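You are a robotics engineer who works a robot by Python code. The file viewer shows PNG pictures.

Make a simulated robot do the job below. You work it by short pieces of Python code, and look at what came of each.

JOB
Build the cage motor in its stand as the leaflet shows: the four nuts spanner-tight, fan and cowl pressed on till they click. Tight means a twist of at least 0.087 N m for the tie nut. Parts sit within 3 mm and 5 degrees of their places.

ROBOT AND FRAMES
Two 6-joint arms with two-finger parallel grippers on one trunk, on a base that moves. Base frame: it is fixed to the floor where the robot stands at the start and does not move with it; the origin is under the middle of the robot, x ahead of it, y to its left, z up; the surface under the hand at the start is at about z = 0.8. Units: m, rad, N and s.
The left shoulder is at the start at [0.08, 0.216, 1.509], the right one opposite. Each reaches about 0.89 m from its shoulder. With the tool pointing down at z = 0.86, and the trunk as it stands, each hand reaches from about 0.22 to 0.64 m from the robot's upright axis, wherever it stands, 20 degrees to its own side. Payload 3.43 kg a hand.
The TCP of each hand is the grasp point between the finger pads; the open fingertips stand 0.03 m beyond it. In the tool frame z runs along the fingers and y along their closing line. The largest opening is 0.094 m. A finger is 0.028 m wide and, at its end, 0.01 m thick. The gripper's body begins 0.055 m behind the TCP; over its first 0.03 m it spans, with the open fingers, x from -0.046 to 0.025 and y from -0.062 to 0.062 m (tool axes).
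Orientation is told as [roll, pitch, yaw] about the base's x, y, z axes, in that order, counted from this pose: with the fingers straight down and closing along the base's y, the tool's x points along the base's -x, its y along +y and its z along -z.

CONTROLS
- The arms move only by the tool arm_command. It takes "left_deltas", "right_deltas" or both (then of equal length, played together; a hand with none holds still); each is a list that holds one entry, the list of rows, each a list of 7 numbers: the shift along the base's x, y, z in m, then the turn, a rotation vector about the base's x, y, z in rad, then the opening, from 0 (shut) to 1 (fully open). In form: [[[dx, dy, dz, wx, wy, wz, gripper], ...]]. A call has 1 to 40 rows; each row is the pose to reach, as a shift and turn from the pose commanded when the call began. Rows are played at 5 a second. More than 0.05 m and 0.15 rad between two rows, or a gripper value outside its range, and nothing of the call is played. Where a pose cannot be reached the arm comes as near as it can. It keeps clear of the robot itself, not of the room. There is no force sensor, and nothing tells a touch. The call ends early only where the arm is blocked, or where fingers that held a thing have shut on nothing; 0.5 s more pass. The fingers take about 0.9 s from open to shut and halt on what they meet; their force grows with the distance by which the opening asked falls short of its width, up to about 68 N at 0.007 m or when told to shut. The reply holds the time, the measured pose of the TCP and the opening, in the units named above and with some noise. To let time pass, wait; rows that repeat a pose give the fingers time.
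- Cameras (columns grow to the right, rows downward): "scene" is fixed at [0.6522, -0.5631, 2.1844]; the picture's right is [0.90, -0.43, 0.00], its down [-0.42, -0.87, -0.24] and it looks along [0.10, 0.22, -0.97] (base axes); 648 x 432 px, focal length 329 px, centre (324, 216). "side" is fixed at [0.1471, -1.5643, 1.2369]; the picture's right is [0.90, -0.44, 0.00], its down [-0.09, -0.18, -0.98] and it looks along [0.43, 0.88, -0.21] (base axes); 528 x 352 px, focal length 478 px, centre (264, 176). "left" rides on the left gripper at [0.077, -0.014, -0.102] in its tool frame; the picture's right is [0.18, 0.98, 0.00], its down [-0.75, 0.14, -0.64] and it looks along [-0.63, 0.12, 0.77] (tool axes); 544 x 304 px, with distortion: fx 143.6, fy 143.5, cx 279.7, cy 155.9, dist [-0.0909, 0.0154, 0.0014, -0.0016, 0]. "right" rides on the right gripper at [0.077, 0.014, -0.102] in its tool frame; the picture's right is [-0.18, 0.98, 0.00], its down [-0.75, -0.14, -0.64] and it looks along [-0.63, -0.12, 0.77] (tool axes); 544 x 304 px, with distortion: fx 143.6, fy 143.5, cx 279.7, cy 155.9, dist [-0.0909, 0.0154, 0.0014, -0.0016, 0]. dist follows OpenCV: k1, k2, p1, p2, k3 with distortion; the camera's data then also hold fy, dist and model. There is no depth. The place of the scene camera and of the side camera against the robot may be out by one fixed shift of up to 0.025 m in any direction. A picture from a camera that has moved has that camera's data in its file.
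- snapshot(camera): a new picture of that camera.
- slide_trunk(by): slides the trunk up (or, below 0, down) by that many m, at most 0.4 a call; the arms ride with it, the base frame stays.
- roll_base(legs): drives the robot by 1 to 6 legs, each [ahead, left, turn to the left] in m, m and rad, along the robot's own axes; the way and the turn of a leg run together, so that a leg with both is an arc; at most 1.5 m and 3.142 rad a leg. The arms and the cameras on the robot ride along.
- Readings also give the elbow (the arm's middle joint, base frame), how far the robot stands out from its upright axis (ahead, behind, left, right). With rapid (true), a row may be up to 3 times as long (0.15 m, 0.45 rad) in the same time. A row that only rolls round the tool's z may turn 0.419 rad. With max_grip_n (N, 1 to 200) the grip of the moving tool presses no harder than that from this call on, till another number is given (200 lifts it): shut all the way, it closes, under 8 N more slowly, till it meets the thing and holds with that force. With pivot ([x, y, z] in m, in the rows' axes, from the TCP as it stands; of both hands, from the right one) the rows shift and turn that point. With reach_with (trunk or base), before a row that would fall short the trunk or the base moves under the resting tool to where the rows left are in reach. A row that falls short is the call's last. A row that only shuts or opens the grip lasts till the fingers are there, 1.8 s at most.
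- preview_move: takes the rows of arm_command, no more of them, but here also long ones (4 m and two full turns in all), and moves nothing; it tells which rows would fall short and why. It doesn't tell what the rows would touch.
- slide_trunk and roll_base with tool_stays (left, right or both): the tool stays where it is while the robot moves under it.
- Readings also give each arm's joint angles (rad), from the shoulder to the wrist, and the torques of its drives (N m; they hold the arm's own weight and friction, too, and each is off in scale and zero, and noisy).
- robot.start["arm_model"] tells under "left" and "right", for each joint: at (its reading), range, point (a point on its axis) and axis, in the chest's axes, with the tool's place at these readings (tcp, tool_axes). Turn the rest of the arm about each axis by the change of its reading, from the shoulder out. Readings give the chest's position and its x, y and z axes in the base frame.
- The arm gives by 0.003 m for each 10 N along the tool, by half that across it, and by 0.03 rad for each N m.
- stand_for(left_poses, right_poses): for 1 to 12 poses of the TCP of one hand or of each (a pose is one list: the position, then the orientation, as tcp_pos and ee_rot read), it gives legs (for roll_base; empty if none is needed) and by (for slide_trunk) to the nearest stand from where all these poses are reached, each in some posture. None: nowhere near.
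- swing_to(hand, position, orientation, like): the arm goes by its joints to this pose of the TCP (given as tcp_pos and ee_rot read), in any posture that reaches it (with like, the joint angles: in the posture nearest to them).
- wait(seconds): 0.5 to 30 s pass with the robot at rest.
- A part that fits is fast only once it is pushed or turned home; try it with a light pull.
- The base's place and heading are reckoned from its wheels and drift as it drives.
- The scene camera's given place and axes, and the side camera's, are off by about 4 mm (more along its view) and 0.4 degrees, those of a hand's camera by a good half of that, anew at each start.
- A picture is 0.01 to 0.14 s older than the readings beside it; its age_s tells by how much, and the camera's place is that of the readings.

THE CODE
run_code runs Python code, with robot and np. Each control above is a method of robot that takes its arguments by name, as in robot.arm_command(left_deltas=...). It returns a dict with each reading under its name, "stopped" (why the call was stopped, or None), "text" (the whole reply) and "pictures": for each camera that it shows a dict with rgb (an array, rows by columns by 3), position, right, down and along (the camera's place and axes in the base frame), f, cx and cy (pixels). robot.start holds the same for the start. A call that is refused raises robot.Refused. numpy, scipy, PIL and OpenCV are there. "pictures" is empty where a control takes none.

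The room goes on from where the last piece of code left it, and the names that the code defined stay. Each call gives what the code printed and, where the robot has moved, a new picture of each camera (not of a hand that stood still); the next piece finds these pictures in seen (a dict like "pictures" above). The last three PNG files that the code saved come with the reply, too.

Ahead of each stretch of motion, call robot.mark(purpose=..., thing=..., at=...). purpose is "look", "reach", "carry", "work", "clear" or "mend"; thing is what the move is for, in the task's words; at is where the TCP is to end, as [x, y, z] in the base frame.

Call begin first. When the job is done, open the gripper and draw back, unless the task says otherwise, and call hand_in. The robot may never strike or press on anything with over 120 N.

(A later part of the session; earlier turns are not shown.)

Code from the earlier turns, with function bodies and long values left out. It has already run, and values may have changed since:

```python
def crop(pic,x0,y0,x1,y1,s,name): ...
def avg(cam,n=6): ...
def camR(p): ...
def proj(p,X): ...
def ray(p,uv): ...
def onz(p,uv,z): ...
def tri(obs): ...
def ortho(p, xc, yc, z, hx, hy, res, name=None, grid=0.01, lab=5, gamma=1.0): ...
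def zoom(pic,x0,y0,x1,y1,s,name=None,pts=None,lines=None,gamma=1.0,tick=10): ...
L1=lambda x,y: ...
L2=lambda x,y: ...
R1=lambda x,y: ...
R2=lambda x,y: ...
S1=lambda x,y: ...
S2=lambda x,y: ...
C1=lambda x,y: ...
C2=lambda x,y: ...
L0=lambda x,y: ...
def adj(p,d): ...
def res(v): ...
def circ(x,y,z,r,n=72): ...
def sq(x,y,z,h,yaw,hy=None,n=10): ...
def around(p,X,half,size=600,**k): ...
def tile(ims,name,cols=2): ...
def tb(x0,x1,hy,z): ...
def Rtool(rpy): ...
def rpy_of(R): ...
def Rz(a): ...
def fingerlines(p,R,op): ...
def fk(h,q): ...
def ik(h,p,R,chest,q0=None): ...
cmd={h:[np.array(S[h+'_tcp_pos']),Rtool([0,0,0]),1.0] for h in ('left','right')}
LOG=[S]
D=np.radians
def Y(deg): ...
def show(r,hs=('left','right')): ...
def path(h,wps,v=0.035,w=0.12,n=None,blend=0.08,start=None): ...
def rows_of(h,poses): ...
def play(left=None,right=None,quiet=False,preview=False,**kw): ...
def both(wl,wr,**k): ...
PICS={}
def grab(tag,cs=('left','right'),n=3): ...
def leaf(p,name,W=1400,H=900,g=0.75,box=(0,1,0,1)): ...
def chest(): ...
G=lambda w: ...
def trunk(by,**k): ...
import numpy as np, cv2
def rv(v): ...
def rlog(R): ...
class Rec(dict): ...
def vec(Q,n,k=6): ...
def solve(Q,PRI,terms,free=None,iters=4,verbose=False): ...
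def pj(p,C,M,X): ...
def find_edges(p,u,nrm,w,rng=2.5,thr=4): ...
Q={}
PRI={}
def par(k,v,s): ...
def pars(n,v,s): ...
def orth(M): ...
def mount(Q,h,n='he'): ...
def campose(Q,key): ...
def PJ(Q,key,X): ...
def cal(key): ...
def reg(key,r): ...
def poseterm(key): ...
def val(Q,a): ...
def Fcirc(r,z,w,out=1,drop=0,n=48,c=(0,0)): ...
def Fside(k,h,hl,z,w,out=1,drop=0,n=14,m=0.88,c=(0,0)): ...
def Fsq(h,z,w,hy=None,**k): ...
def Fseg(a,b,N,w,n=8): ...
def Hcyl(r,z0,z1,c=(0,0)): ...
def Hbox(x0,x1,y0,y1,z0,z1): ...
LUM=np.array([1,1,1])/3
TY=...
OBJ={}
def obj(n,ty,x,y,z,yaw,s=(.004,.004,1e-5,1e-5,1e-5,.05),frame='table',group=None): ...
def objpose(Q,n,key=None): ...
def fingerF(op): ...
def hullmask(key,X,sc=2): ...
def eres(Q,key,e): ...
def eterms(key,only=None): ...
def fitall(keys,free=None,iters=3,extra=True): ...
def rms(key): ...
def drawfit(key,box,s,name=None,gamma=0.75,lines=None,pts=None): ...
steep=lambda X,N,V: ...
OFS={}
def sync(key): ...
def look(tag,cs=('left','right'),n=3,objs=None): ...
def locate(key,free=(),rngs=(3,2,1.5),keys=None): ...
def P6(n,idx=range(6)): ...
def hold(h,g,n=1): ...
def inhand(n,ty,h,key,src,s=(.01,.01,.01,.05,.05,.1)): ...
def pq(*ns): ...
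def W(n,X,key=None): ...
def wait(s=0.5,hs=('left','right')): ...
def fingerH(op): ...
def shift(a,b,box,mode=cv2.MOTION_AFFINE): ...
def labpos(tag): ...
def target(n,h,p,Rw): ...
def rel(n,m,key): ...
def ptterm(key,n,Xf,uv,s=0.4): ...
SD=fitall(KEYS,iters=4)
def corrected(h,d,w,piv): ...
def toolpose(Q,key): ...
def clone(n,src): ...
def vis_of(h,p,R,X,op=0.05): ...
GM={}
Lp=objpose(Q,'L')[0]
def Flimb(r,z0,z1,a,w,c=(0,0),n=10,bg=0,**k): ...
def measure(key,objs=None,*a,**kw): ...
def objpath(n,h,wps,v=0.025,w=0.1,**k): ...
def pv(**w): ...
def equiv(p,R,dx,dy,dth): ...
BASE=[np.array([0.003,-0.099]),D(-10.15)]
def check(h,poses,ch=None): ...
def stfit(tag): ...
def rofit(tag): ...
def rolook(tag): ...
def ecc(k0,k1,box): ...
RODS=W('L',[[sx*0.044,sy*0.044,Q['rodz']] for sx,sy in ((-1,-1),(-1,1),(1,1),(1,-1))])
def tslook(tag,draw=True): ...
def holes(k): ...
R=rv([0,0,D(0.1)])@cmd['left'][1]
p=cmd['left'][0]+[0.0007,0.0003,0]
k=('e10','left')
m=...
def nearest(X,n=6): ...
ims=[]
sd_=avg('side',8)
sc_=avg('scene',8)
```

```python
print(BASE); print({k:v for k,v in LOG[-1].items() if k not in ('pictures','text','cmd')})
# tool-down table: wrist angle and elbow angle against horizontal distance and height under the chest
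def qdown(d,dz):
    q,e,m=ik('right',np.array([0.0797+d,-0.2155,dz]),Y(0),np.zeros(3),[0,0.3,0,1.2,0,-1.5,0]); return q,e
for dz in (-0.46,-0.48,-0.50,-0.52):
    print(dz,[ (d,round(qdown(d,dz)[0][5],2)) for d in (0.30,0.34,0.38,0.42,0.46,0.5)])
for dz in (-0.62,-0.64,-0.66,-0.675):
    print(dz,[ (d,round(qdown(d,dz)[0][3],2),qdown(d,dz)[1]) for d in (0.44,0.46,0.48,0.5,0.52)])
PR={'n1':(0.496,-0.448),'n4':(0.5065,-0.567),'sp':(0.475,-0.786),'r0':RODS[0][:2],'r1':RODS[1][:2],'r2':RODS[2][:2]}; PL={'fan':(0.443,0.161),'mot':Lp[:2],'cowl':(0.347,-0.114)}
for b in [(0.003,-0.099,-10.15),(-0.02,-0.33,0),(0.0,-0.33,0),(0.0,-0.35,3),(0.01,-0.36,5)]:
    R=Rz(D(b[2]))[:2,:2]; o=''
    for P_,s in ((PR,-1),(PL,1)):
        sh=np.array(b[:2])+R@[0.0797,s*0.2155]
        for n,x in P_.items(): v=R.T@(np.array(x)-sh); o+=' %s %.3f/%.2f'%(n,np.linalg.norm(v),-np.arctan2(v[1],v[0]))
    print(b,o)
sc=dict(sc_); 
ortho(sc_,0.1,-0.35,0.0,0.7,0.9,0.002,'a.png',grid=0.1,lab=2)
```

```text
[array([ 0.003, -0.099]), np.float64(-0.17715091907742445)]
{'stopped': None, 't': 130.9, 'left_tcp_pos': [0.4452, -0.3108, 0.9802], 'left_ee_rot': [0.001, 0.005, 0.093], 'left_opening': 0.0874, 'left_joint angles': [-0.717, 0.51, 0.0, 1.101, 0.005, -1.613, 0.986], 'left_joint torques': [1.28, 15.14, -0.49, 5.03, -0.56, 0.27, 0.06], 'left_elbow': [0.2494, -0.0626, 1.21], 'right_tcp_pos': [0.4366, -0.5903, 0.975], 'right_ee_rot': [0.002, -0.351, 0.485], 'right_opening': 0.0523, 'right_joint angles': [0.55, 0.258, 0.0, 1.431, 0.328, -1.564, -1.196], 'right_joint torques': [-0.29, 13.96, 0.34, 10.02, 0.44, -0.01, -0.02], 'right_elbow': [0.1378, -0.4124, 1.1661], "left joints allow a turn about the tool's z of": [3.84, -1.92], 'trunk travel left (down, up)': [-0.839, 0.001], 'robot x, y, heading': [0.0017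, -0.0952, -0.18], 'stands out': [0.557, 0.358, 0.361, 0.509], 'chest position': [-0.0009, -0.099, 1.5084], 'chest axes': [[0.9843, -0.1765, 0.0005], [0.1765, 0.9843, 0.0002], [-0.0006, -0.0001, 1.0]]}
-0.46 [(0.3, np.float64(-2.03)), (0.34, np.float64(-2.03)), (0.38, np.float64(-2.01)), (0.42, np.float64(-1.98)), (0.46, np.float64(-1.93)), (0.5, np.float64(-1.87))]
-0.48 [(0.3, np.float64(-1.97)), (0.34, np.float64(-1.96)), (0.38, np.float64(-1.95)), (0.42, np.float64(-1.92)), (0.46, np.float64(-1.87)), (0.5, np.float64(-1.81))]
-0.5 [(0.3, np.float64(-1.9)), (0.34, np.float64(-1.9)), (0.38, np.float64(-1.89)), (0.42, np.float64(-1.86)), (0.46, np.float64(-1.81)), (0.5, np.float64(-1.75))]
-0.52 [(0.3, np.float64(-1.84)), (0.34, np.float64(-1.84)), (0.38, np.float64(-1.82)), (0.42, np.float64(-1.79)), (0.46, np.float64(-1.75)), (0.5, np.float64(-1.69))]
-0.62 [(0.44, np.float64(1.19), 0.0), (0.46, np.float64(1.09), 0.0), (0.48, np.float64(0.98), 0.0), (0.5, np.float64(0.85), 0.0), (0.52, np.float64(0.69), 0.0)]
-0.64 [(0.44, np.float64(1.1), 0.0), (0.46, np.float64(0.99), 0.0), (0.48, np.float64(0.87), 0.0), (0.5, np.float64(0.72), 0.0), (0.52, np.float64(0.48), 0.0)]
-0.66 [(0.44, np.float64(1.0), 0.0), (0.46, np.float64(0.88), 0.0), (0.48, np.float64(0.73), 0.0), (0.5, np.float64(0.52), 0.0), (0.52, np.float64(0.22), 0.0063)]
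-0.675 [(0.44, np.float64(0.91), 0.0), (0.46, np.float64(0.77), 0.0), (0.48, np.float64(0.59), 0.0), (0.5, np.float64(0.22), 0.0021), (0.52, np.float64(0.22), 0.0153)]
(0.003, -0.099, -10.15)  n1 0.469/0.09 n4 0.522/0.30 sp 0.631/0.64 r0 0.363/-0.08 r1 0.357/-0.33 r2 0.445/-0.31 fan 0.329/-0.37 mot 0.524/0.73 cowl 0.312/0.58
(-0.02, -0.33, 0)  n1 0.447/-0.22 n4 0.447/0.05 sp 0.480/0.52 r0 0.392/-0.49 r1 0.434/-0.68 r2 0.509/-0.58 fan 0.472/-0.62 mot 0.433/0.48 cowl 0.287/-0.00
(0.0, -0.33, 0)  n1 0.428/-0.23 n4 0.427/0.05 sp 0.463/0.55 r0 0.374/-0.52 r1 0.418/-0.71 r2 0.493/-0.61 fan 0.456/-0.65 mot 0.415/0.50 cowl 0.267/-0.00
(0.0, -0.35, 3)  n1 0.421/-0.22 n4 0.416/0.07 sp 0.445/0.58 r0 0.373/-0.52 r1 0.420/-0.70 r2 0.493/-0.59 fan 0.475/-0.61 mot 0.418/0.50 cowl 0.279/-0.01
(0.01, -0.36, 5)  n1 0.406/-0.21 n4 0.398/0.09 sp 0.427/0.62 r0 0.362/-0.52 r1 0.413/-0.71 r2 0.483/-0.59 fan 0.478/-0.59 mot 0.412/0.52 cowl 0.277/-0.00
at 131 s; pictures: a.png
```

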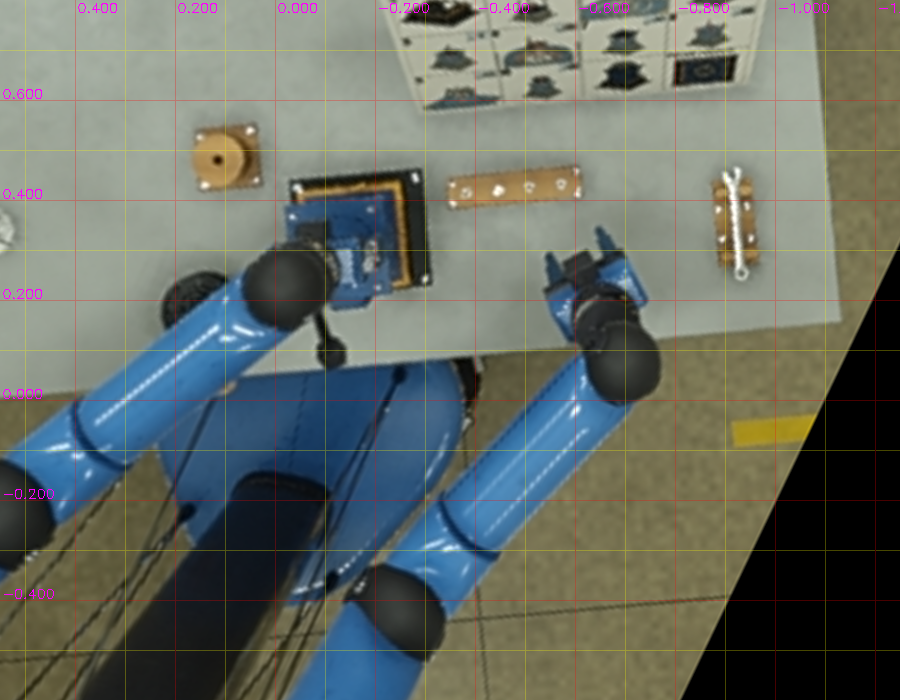

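```python
X=np.r_[RODS,RODS-[0,0,0.012],RODS+[0,0,0.012]]
best=[]
for x in (0.44,0.47,0.50):
  for y in (-0.09,-0.07):
    for z in (0.93,0.95,0.97):
      for pit in (-20,-30):
        for yaw in (-10,-25,-40):
            R=Rtool([0,D(pit),D(yaw)]); p=np.array([x,y,z]); u,ok,C=vis_of('left',p,R,X)
            body=np.array([p+R@[0,0,-t] for t in (0.06,0.1,0.15,0.2)])
            dmin=min(np.linalg.norm(b[:2]-r_[:2]) for b in body for r_ in RODS)
            if ok.all(): best.append((np.linalg.norm(C-RODS,axis=1).round(3).tolist(),(x,y,z,pit,yaw),C.round(3),round(dmin,3),u[:4].round().tolist()))
for b in sorted(best,key=lambda b:sum(b[0]))[:12]: print(b)
```

```text
([0.315, 0.231, 0.251, 0.33], (0.47, -0.09, 0.97, -20, -25), array([ 0.367, -0.058,  1.041]), np.float64(0.186), [[43.0, 132.0], [75.0, 116.0], [162.0, 159.0], [131.0, 165.0]])
([0.316, 0.231, 0.254, 0.333], (0.47, -0.09, 0.97, -30, -25), array([ 0.358, -0.054,  1.022]), np.float64(0.192), [[48.0, 125.0], [74.0, 113.0], [165.0, 149.0], [137.0, 152.0]])
([0.333, 0.246, 0.267, 0.348], (0.47, -0.07, 0.95, -30, -25), array([ 0.358, -0.034,  1.002]), np.float64(0.211), [[24.0, 141.0], [48.0, 133.0], [152.0, 162.0], [125.0, 163.0]])
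([0.334, 0.25, 0.267, 0.347], (0.47, -0.07, 0.97, -20, -25), array([ 0.367, -0.038,  1.041]), np.float64(0.206), [[33.0, 134.0], [63.0, 119.0], [152.0, 160.0], [124.0, 166.0]])
([0.336, 0.25, 0.27, 0.351], (0.47, -0.07, 0.97, -30, -25), array([ 0.358, -0.034,  1.022]), np.float64(0.211), [[40.0, 126.0], [64.0, 115.0], [157.0, 149.0], [130.0, 153.0]])
at 131 s; pictures: none, as the robot has not moved
```

```python
k=('e10','left'); t,R=objpose(Q,'tsH',k)
obj('TS','ts',t[0],t[1],t[2]-Q['zt'],5.4,s=(.001,.001,.001,.004,.004,.01)); OBJ['TS']['layer']=4
CUR=['stand','standb','cowl','nb','rh','L','S','TS']
robot.mark(purpose='clear',thing='top shield',at=[0.47,-0.07,0.97])
c0=cmd['left'][0].copy()
r=play(left=[(c0+[0,0,0.002],cmd['left'][1],1.0)]*2)
assert r['left_opening']>0.092
Rp=Rtool([0,D(-20),D(-25)])
ps=path('left',[(c0+[0,0,0.04],None,None),(c0+[0.005,0.10,0.045],None,None),([0.47,-0.07,0.97],Rp,G(0.07))],v=0.033)
assert check('left',ps); print(np.array([p for p,_,_ in ps]).round(3))
r=play(left=ps)
look('f0')
for h in cmd: PICS['f0',h]['skip']=['L']
locate(None,keys=[('f0','left'),('f0','right')],free=P6('TS'),rngs=(3,2.5,1.5)); pq('TS'); sync(('f0','left')); sync(('f0','right'))
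zoom(cal(('f0','left')),0,20,220,200,6,'a.png',gamma=0.8)
```

```text
left t=131.6 pos [0.4454, -0.3108, 0.9801] cmd [ 0.4443 -0.3136  0.9796] rot [0.001, 0.003, 0.093] open 0.094 
   q [-0.717, 0.51, 0.0, 1.101, 0.002, -1.613, 0.988] tau [1.09, 14.66, -0.32, 5.24, -0.29, 0.49, 0.08]
chest [-0.0005, -0.0987, 1.5082] [-0.839, 0.001]
left rows 12 max err 0.0 min margin 0.161 at 4 min elbow 1.15 last q [-0.2759 -0.1021  0.      1.8467 -0.0058 -1.3957  0.0168]
[[ 0.444 -0.314  0.99 ]
 [ 0.444 -0.311  1.01 ]
 [ 0.446 -0.287  1.019]
 [ 0.447 -0.257  1.02 ]
 [ 0.449 -0.227  1.022]
 [ 0.451 -0.199  1.017]
 [ 0.455 -0.174  1.008]
 [ 0.459 -0.148  0.999]
 [ 0.462 -0.123  0.989]
 [ 0.466 -0.098  0.98 ]
 [ 0.469 -0.079  0.973]
 [ 0.47  -0.07   0.97 ]]
left t=134.4 pos [0.4709, -0.0669, 0.9688] cmd [ 0.47 -0.07  0.97] rot [0.003, -0.349, -0.444] open 0.071 
   q [-0.264, -0.096, 0.0, 1.841, -0.002, -1.396, -0.002] tau [0.67, 6.4, -0.12, 7.19, -0.36, 0.56, 0.16]
chest [0.0007, -0.0985, 1.5081] [-0.839, 0.001]
('f0', 'left') {'stand': (10, 0.26), 'standb': (30, 0.16), 'cowl': (10, 0.26), 'rh': (19, 0.28), 'S': (31, 0.57), 'TS': (63, 0.47), 'fing': (27, 0.13)}
('f0', 'right') {'standb': (31, 0.4), 'cowl': (32, 0.17), 'nb': (16, 0.29), 'S': (23, 0.37), 'TS': (39, 1.15), 'fing': (33, 0.23)}

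 TS [ 0.4445 -0.3128  0.131  -0.0006  0.0017  0.0963] yaw 5.52 +- [0.0001 0.0006 0.0002 0.0027 0.0027 0.002 ] 
('f0', 'left') tool [ 0.4706 -0.067   0.9688] [  0.0841 -20.0096 -25.3598] cmd-actual mm [-0.5718 -2.9788  1.1526] deg [-0.0674  0.0423  0.331 ]
('f0', 'right') tool [ 0.4371 -0.5899  0.9748] [  0.135  -20.044   27.8512] cmd-actual mm [ 2.8591 -0.1152 -4.8388] deg [-0.1327 -0.0206  0.1025]
at 134 s; pictures: scene, left, side, a.png
```

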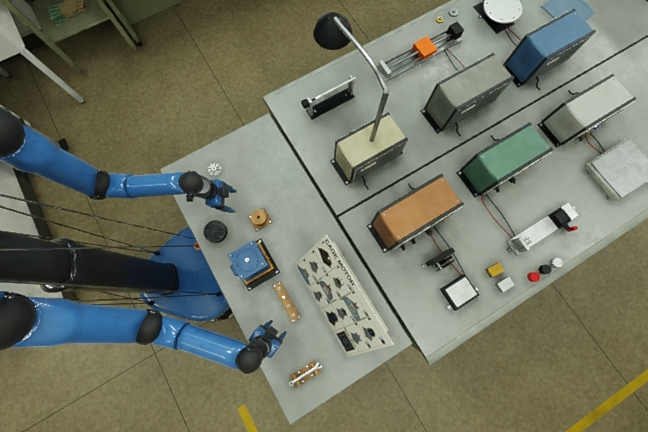

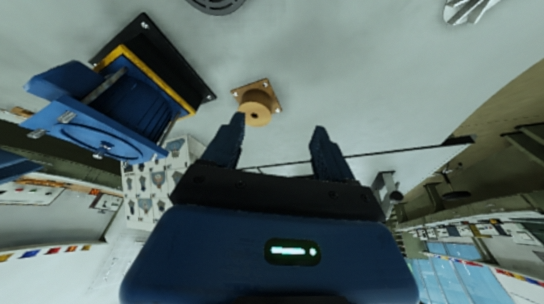

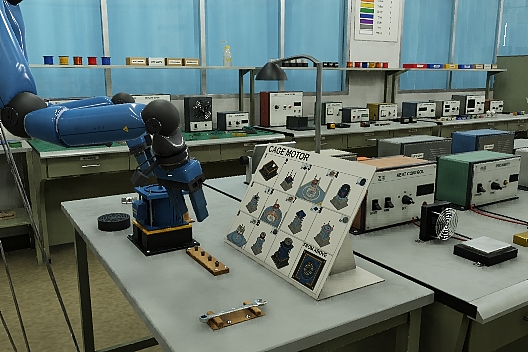

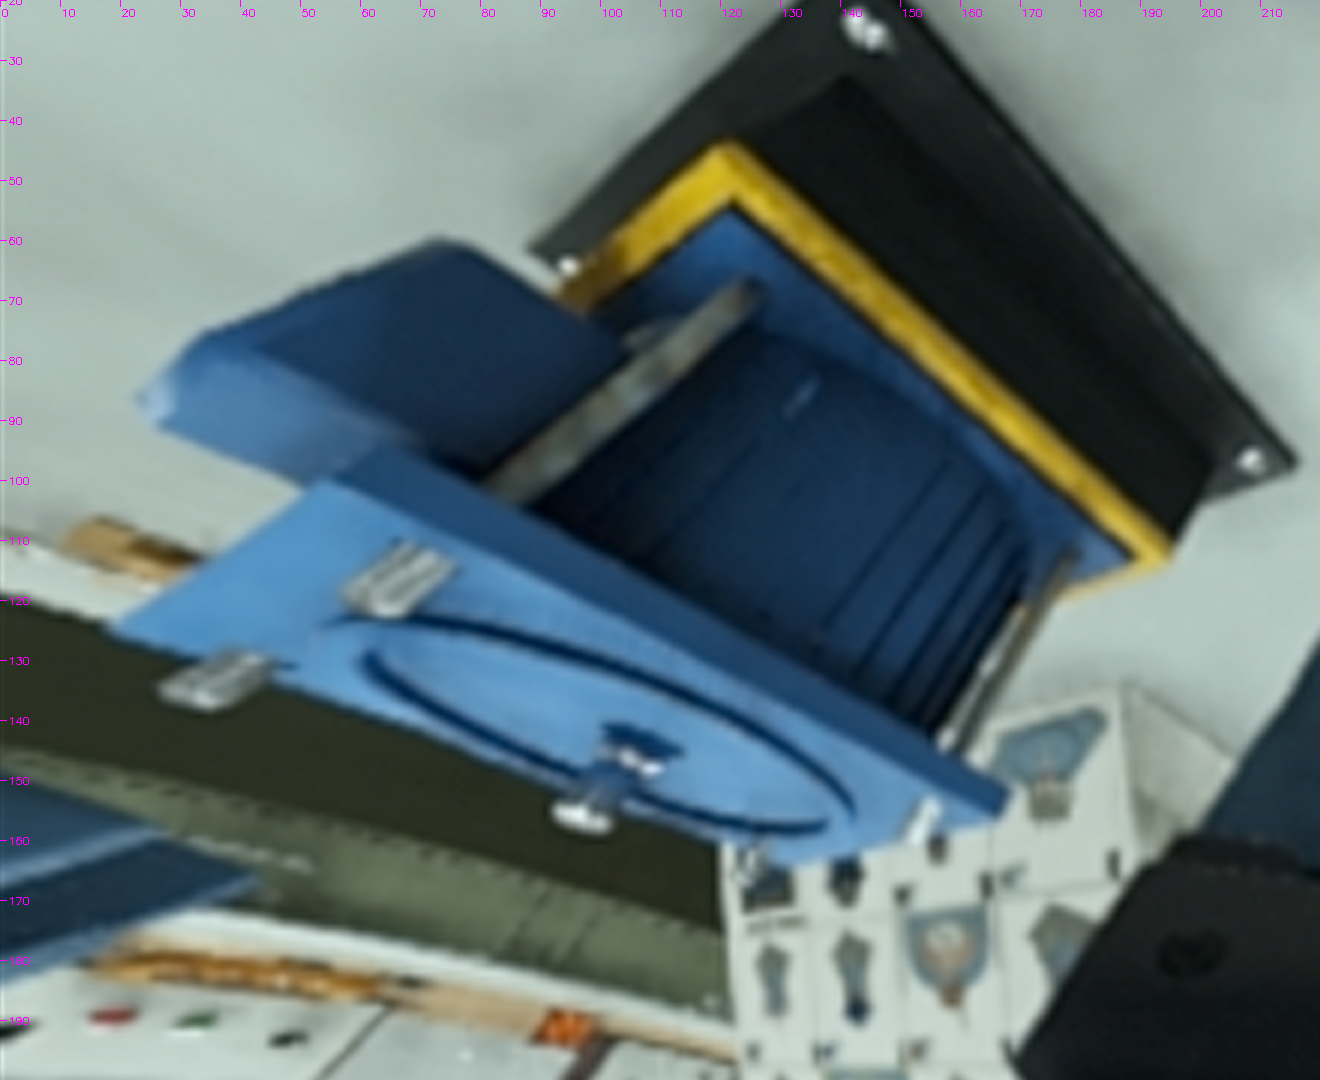

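```python
robot.mark(purpose='reach',thing='tie nut',at=[0.496,-0.448,0.848])
r=robot.roll_base(legs=[[0.019,-0.233,0.18]],tool_stays='both')
r['cmd']={h:[cmd[h][0].copy(),cmd[h][1].copy(),cmd[h][2]] for h in cmd}; LOG.append(r); print(r['text'][:400]); show(r); print(r['robot x, y, heading'],r['chest axes'])
look('f1')
for h in cmd: PICS['f1',h]['skip']=['L']
tile([zoom(cal(('f1','left')),0,0,300,200,3.5,lines=[circ(*x,0.0025) for x in RODS]+[W('TS',sq(0,0,0.0185,0.0556,0)),W('rh',sq(0,0,0.003,0.0396,0))]),zoom(cal(('f1','right')),240,20,540,220,3.5,lines=[circ(*x,0.0025) for x in RODS]+[W('TS',sq(0,0,0.0185,0.0556,0))])],'a.png',1)
```

```text
t: 139.6
left_tcp_pos: [0.4706, -0.0598, 0.969]
left_ee_rot: [0.001, -0.349, -0.442]
left_opening: 0.071
left_joint angles: [0.234, -0.051, 0.0, 1.791, 0.216, -1.466, -0.67]
left_joint torques: [1.02, 7.83, -0.97, 6.51, -0.13, 0.49, 0.1]
left_elbow: [0.0974, -0.1042, 1.1439]
right_tcp_pos: [0.4395, -0.5833, 0.9754]
right_ee_rot: [0.003, -0.35, 0.493]
right_opening: 0.0523
right_joint angles: [0.25
left t=139.6 pos [0.4706, -0.0598, 0.969] cmd [ 0.47 -0.07  0.97] rot [0.001, -0.349, -0.442] open 0.071 
   q [0.234, -0.051, 0.0, 1.791, 0.216, -1.466, -0.67] tau [1.02, 7.83, -0.97, 6.51, -0.13, 0.49, 0.1]
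right t=139.6 pos [0.4395, -0.5833, 0.9754] cmd [ 0.44 -0.59  0.97] rot [0.003, -0.35, 0.493] open 0.0523 
   q [0.253, -0.138, 0.0, 1.899, 0.236, -1.501, -0.726] tau [-0.41, 7.2, 0.27, 10.02, 0.39, 0.13, 0.0]
chest [0.0005, -0.3257, 1.5077] [-0.839, 0.001]
[-0.0005, -0.3279, 0.006] [[1.0, 0.0042, -0.0007], [-0.0042, 1.0, 0.0005], [0.0007, -0.0005, 1.0]]
at 140 s; pictures: scene, right, left, side, a.png
```

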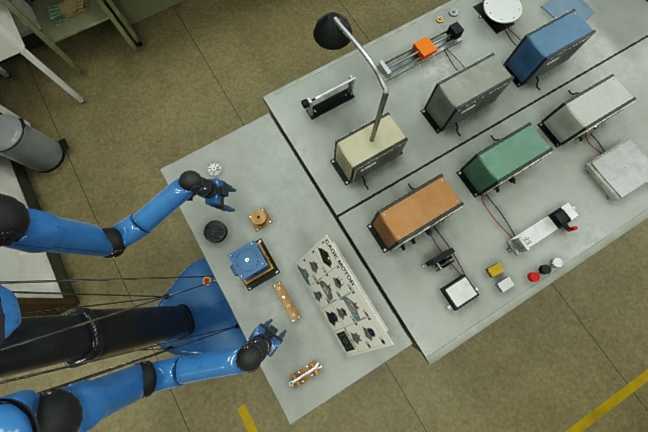

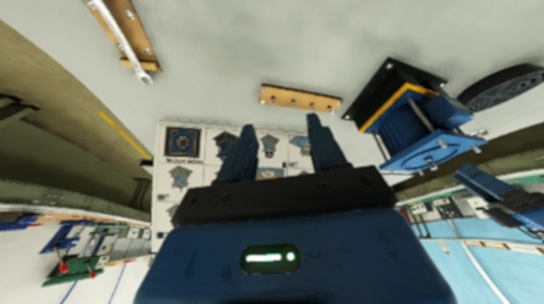

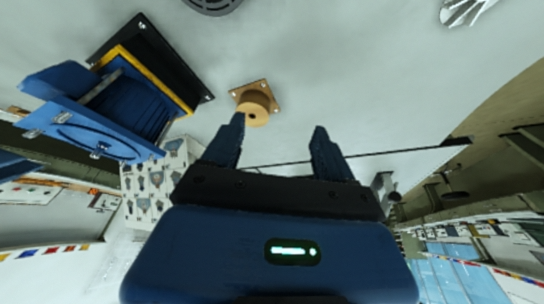

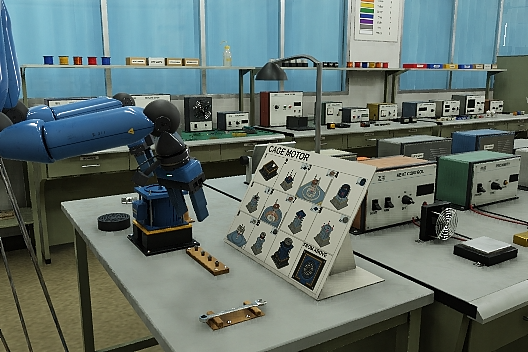

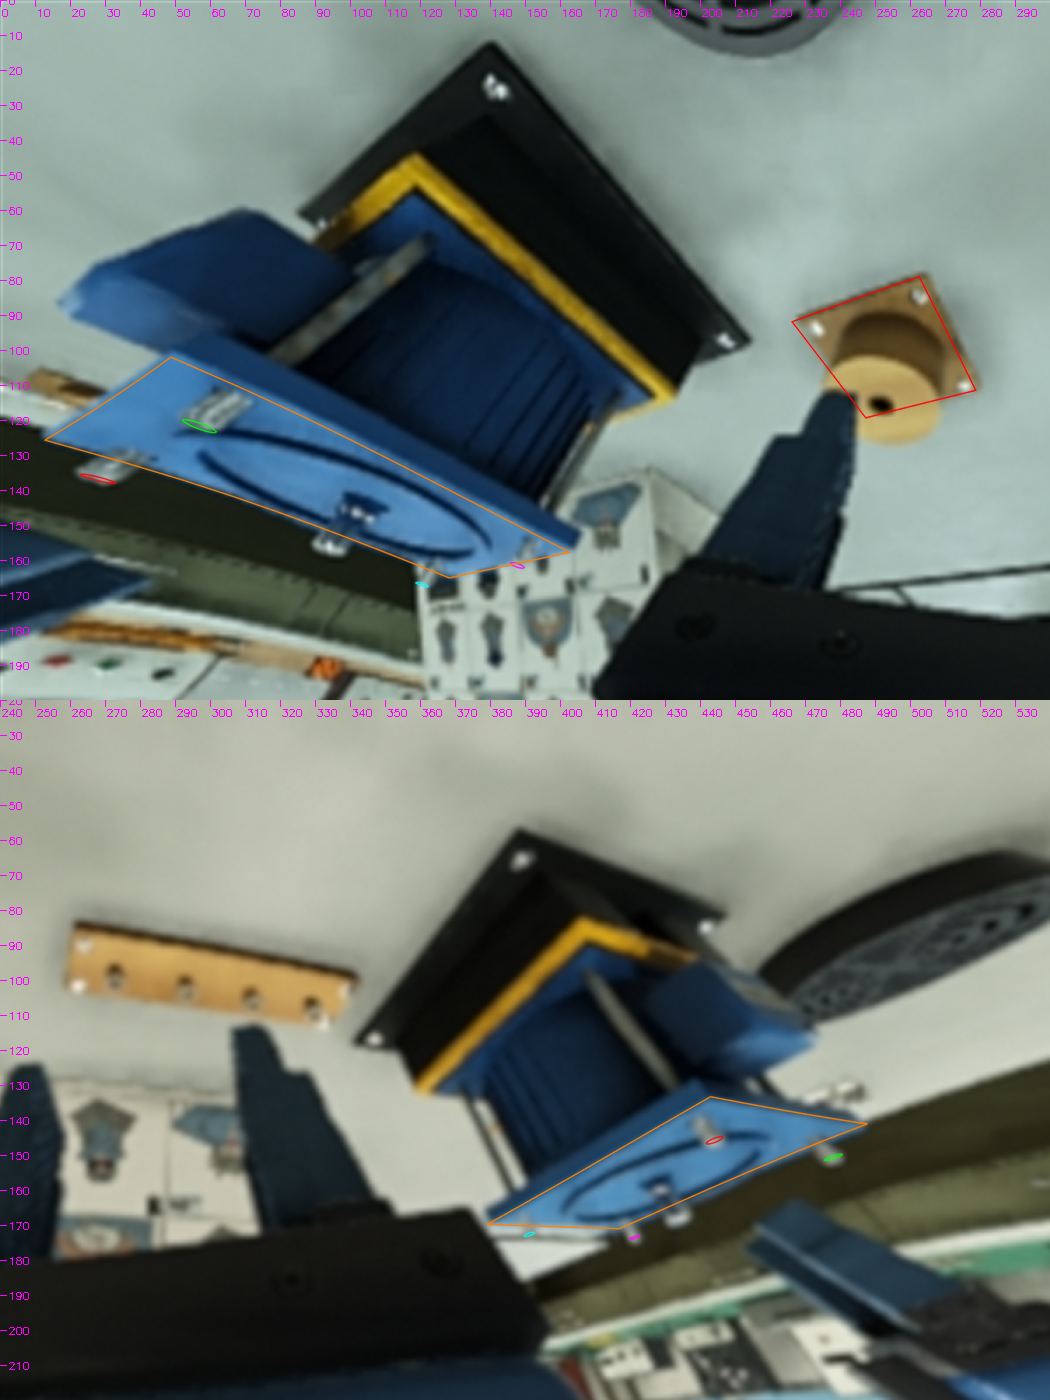

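```python
BASE=[np.array([0.0005,-0.3257]),0.0042]
def freefit(k,sp=0.005,sr=0.01,rngs=(3,3,2,1.5)):
    n='T'+k[0]+k[1]
    for i in range(6): PRI[n+str(i)]=(0,sp if i<2 else (0.0007 if i==2 else (0.0012 if i<5 else sr)))
    for rng in rngs:
        measure(k,None,rng); sd=solve(Q,PRI,eterms(k),set(P6(n)),3)
    SD.update(sd); print(k,rms(k)); print('  corr mm',vec(Q,n)[:3]*1000,'deg',np.degrees(vec(Q,n)[3:]),'sd',np.array([sd[n+str(i)] for i in range(6)])*1000)
for t in ('f0','f1'):
    for h in cmd: PICS[t,h]['skip']=['L',('TS',4),('TS',5),('TS',6),('TS',7),('TS',8)]; freefit((t,h))
# average readings
def reads(n=10,cam='side'):
    rs=[robot.snapshot(camera=cam) for _ in range(n)]
    return {k:np.mean([r[k] for r in rs],0) for k in rs[0] if k not in ('pictures','text','stopped')},rs
m,rs=reads(6); print(rs[0]['text'][:600]); print(m)
```

```text
('f0', 'left') {'stand': (10, 0.23), 'standb': (30, 0.16), 'cowl': (10, 0.19), 'rh': (19, 0.26), 'S': (31, 0.57), 'TS': (42, 0.3), 'fing': (27, 0.13)}
  corr mm [-0.5929 -0.2561  0.1656] deg [-0.0323 -0.0046  0.1087] sd [0.2126 0.2223 0.3004 1.0434 0.7137 0.8487]
('f0', 'right') {'standb': (31, 0.15), 'cowl': (31, 0.15), 'nb': (15, 0.34), 'S': (23, 0.21), 'TS': (23, 0.91), 'fing': (33, 0.23)}
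  corr mm [-0.6097 -1.39    0.837 ] deg [0.0432 0.0292 0.0808] sd [0.475  0.3751 0.382  0.8284 1.0571 1.3113]
('f1', 'left') {'stand': (10, 0.35), 'standb': (30, 0.25), 'cowl': (10, 0.2), 'rh': (19, 0.5), 'S': (26, 0.47), 'TS': (40, 0.31), 'fing': (27, 0.12)}
  corr mm [ 0.0558 -3.146  -0.7046] deg [ 0.0003 -0.0464  0.2356] sd [0.2094 0.2256 0.3057 1.0424 0.6951 0.8287]
('f1', 'right') {'standb': (31, 0.16), 'cowl': (31, 0.13), 'nb': (14, 0.21), 'S': (29, 0.31), 'TS': (23, 0.67), 'fing': (33, 0.25)}
  corr mm [-1.1426 -4.1436 -0.2682] deg [-0.0264  0.0303  0.0079] sd [0.4629 0.3687 0.3768 0.8294 1.0496 1.3001]
Traceback (most recent call last):
  File "code96", line 14, in <module>
    m,rs=reads(6); print(rs[0]['text'][:600]); print(m)
         ~~~~~^^^
  File "code96", line 13, in reads
    return {k:np.mean([r[k] for r in rs],0) for k in rs[0] if k not in ('pictures','text','stopped')},rs
              ~~~~~~~^^^^^^^^^^^^^^^^^^^^^^
TypeError: the resolved dtypes are not compatible with add.reduce. Resolved (dtype('<U1'), dtype('<U1'), dtype('<U2'))
at 140 s; pictures: none, as the robot has not moved
```

```python
r_=robot.snapshot(camera='side'); print({k:v for k,v in r_.items() if k!='pictures'})
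ODO=np.array([0,-0.0028,0])
_reg0=reg
def reg(key,r):
    _reg0(key,r); p=PICS[key]
    if key[1] in cmd: p['tp']=p['tp']+ODO; p['position']=np.array(p['position'])+ODO
for h in cmd: sync(('f1',h))
NUT=np.array([[0.496,-0.448,0.8215],[0.4995,-0.488,0.8215],[0.503,-0.5275,0.8215],[0.5065,-0.567,0.8215]])
ims=[]
for k in [('e7','left'),('e10','left'),('d6','left'),('f1','right')]:
    for j in range(4):
        im=ortho(cal(k),*NUT[j],0.01,0.01,0.00007,grid=0,gamma=0.9); n=im.shape[0]; cv2.circle(im,(n//2,n//2),int(0.0043/0.00007),(255,0,0),1); ims.append(im)
tile(ims,'a.png',4)
```

```text
{'stopped': None, 'text': 'taken', 'taken': ''}
('f1', 'left') tool [ 0.4707 -0.0629  0.9683] [  0.0786 -20.0381 -25.0965] cmd-actual mm [-0.6558 -7.054   1.7046] deg [-0.0508  0.0658  0.0696]
('f1', 'right') tool [ 0.4384 -0.5874  0.9751] [  0.1624 -20.0144  28.258 ] cmd-actual mm [ 1.6426 -2.5564 -5.1318] deg [-0.1414 -0.0593 -0.3136]
at 140 s; pictures: a.png
```

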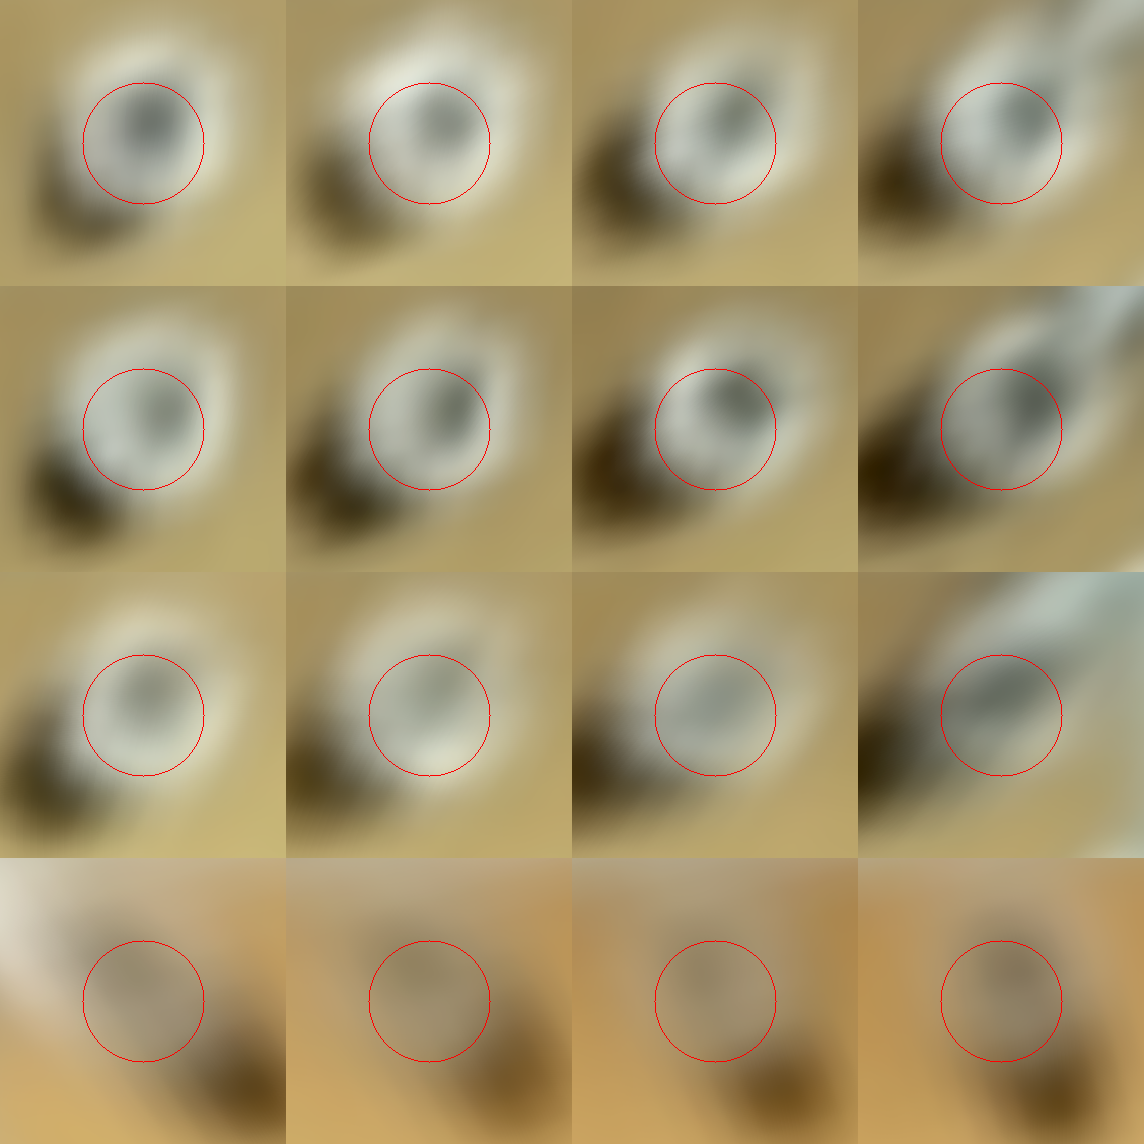

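```python
cmd['left'][0]=cmd['left'][0]+[0,0.005,0]; OFS['left']=OFS['left']+[0,0.005,0]
NUT[:,2]=0.823
OFS['right']=np.array([0.0005,-0.0026,-0.0042])
p=np.r_[NUT[0,:2],0.864]+OFS['right']
ps=path('right',[(p+[-0.004,-0.02,0.035],Y(85),G(0.022)),(p,Y(90),None)],v=0.025,w=0.135)
assert check('right',ps)
r=play(right=ps)
look('n1',('right',),8); k=('n1','right'); PICS[k]['skip']=['L',('TS',4),('TS',5),('TS',6),('TS',7),('TS',8)]
locate(k,rngs=(3,2.5,1.5)); sync(k)
ims=[]
for j in range(4):
    im=ortho(cal(k),*NUT[j],0.01,0.01,0.00005,grid=0,gamma=1.0); n=im.shape[0]; cv2.circle(im,(n//2,n//2),2,(255,0,0),1); ims.append(im)
tile(ims,'a.png',4); drawfit(k,(180,0,380,180),6,'b.png')
```

```text
right rows 12 max err 0.0 min margin 0.483 at 5 min elbow 1.13 last q [-0.2099  0.2376  0.      1.1322  0.0002 -1.37   -1.3567]
right t=143.2 pos [0.4976, -0.4429, 0.8643] cmd [ 0.4965 -0.4506  0.8598] rot [0.007, 0.001, 1.573] open 0.0233 
   q [-0.229, 0.248, 0.0, 1.131, 0.0, -1.386, -1.34] tau [-1.0, 13.42, 0.45, 8.97, 0.08, -0.1, 0.04]
chest [-0.0011, -0.325, 1.5075] [-0.839, 0.001]
('n1', 'right') {'standb': (11, 0.52), 'nb': (27, 0.31)}
('n1', 'right') tool [ 0.4968 -0.4453  0.8636] [ 0.463   0.1486 90.1349] cmd-actual mm [-0.2994 -5.2719 -3.829 ] deg [ 0.1492 -0.4629 -0.1343]
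at 143 s; pictures: scene, right, side, a.png, b.png
```

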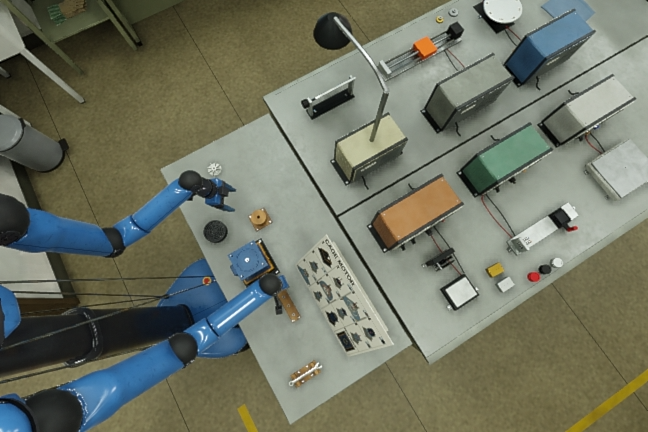

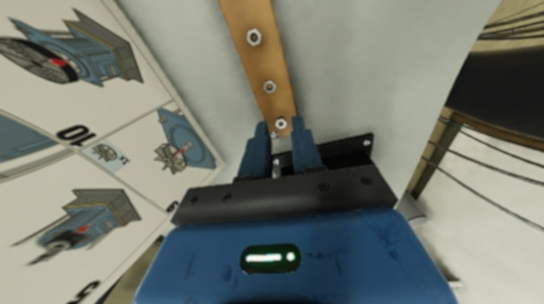

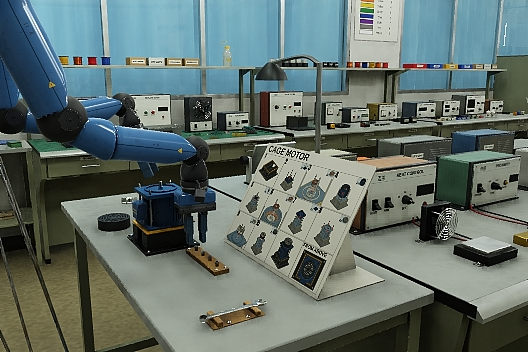

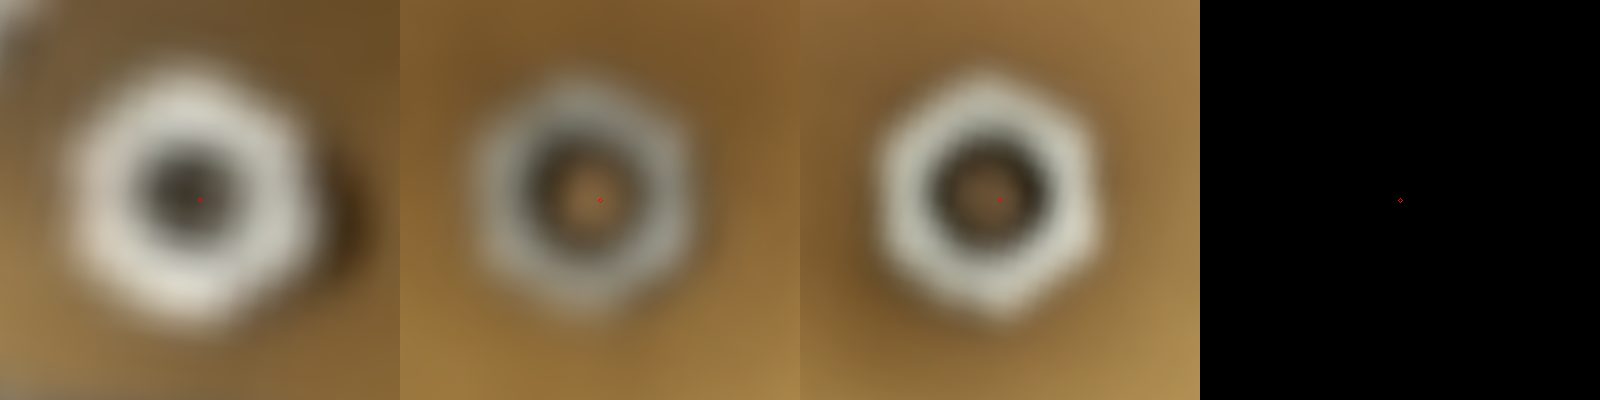

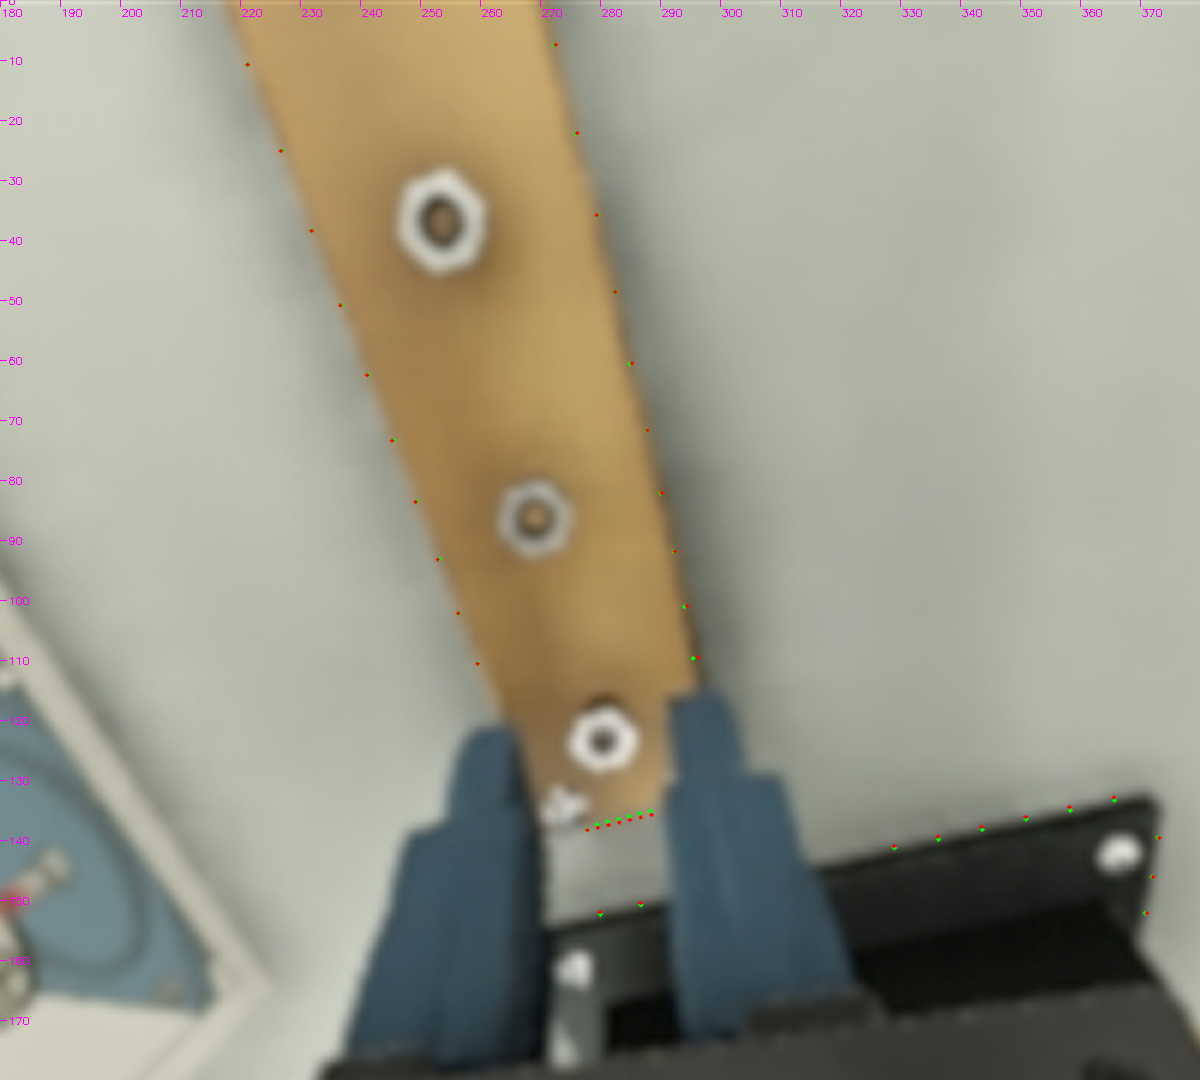

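```python
print(LUM)
par('naf',0.005,0.0003); par('nho',0.0028,0.0004)
def hexF(w,drop=0):
    F=[]
    for i in range(6):
        a=D(30+60*i); N=np.array([np.cos(a),np.sin(a),0]); T_=np.array([-N[1],N[0],0])
        f=Fseg(lambda Q,N=N,T_=T_:N*Q['naf']-T_*0.0018,lambda Q,N=N,T_=T_:N*Q['naf']+T_*0.0018,N,w,n=3); f['bg']='hex'; F.append(f)
    return F
def hexl(x,y,z,yaw,af=0.010): a=yaw+np.arange(7)*np.pi/3; return np.stack([x+af/3**.5*np.cos(a),y+af/3**.5*np.sin(a),np.full(7,z)],1)
TY['nut']=dict(F=[Fcirc('nho',0,LUM,out=-1,n=16)]+hexF(np.array([-0.2,0.2,1.0])),H=[Hcyl(0.0055,-0.005,0)],selfH=[])
for j in range(4):
    obj('N%d_'%j,'nut',NUT[j,0]+0.0003,NUT[j,1]+0.0006,0.8227-Q['zt'],5.1,s=(.002,.002,.0004,1e-5,1e-5,.1)); OBJ['N%d_'%j]['layer']=2
k=('n1','right'); PICS[k]['objs']+=['N0_','N1_','N2_']
locate(k,free=sum([P6('N%d_'%j,(0,1,5)) for j in range(3)],[])+['naf','nho'],rngs=(1.5,1.2)); pq('N0_','N1_','N2_','naf','nho'); sync(k)
print([ (a,round(b,2)) for a,b in Q.items() if 'nut' in a])
CUR+=['N0_','N1_','N2_','N3_']
SK=['L',('TS',4),('TS',5),('TS',6),('TS',7),('TS',8)]
n0=W('N0_',[0,0,0])
p=np.r_[n0[:2],0.8493]+OFS['right']+[0,0.0005,0]
ps=path('right',[(p+[0,0,0.008],Y(125.1),None),(p,None,None)],v=0.008,w=0.14)
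assert check('right',ps)
r=play(right=ps)
look('n2',('right',),6); k=('n2','right'); PICS[k]['skip']=SK+['N3_']
locate(k,rngs=(2.5,1.5,1.2)); t,R=sync(k); print('nut in tool',R.T@(n0-t)*1000)
drawfit(k,(200,40,380,170),7,'b.png')
```

```text
[0.3333 0.3333 0.3333]
('n1', 'right') {'standb': (11, 0.51), 'nb': (26, 0.3)}

 N0_ [ 0.4963 -0.4474  0.0223  0.      0.      0.089 ] yaw 5.10 +- [0 0 0 0 0 0] 
 N1_ [ 0.4998 -0.4874  0.0223  0.      0.      0.089 ] yaw 5.10 +- [0 0 0 0 0 0] 
 N2_ [ 0.5033 -0.5269  0.0223  0.      0.      0.089 ] yaw 5.10 +- [0 0 0 0 0 0] naf 0.0050 +-0.0000; nho 0.0028 +-0.0000; 
('n1', 'right') tool [ 0.4968 -0.4453  0.8636] [ 0.4629  0.1486 90.1331] cmd-actual mm [-0.3126 -5.2684 -3.8183] deg [ 0.1491 -0.4627 -0.1325]
[]
right rows 8 max err 0.0 min margin 0.638 at 0 min elbow 1.07 last q [-0.2065  0.2517  0.      1.0654  0.0002 -1.3173 -1.9727]
right t=145.3 pos [0.4966, -0.4446, 0.8482] cmd [ 0.496  -0.4522  0.8455] rot [0.002, -0.001, 2.184] open 0.0233 
   q [-0.223, 0.26, 0.0, 1.063, 0.0, -1.326, -1.957] tau [-0.16, 13.09, 0.69, 9.49, 0.08, -0.08, 0.05]
chest [-0.0011, -0.325, 1.5075] [-0.839, 0.001]
('n2', 'right') {'nb': (15, 0.32), 'N0_': (2, 0.74), 'N1_': (5, 0.89), 'N2_': (4, 0.6)}
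('n2', 'right') tool [ 0.4963 -0.4461  0.8487] [  0.143   -0.067  125.1933] cmd-actual mm [-0.3323 -6.1152 -3.2444] deg [ 0.0276 -0.1555 -0.0933]
nut in tool [ 1.1197  0.7274 26.0267]
at 145 s; pictures: scene, right, side, b.png
```

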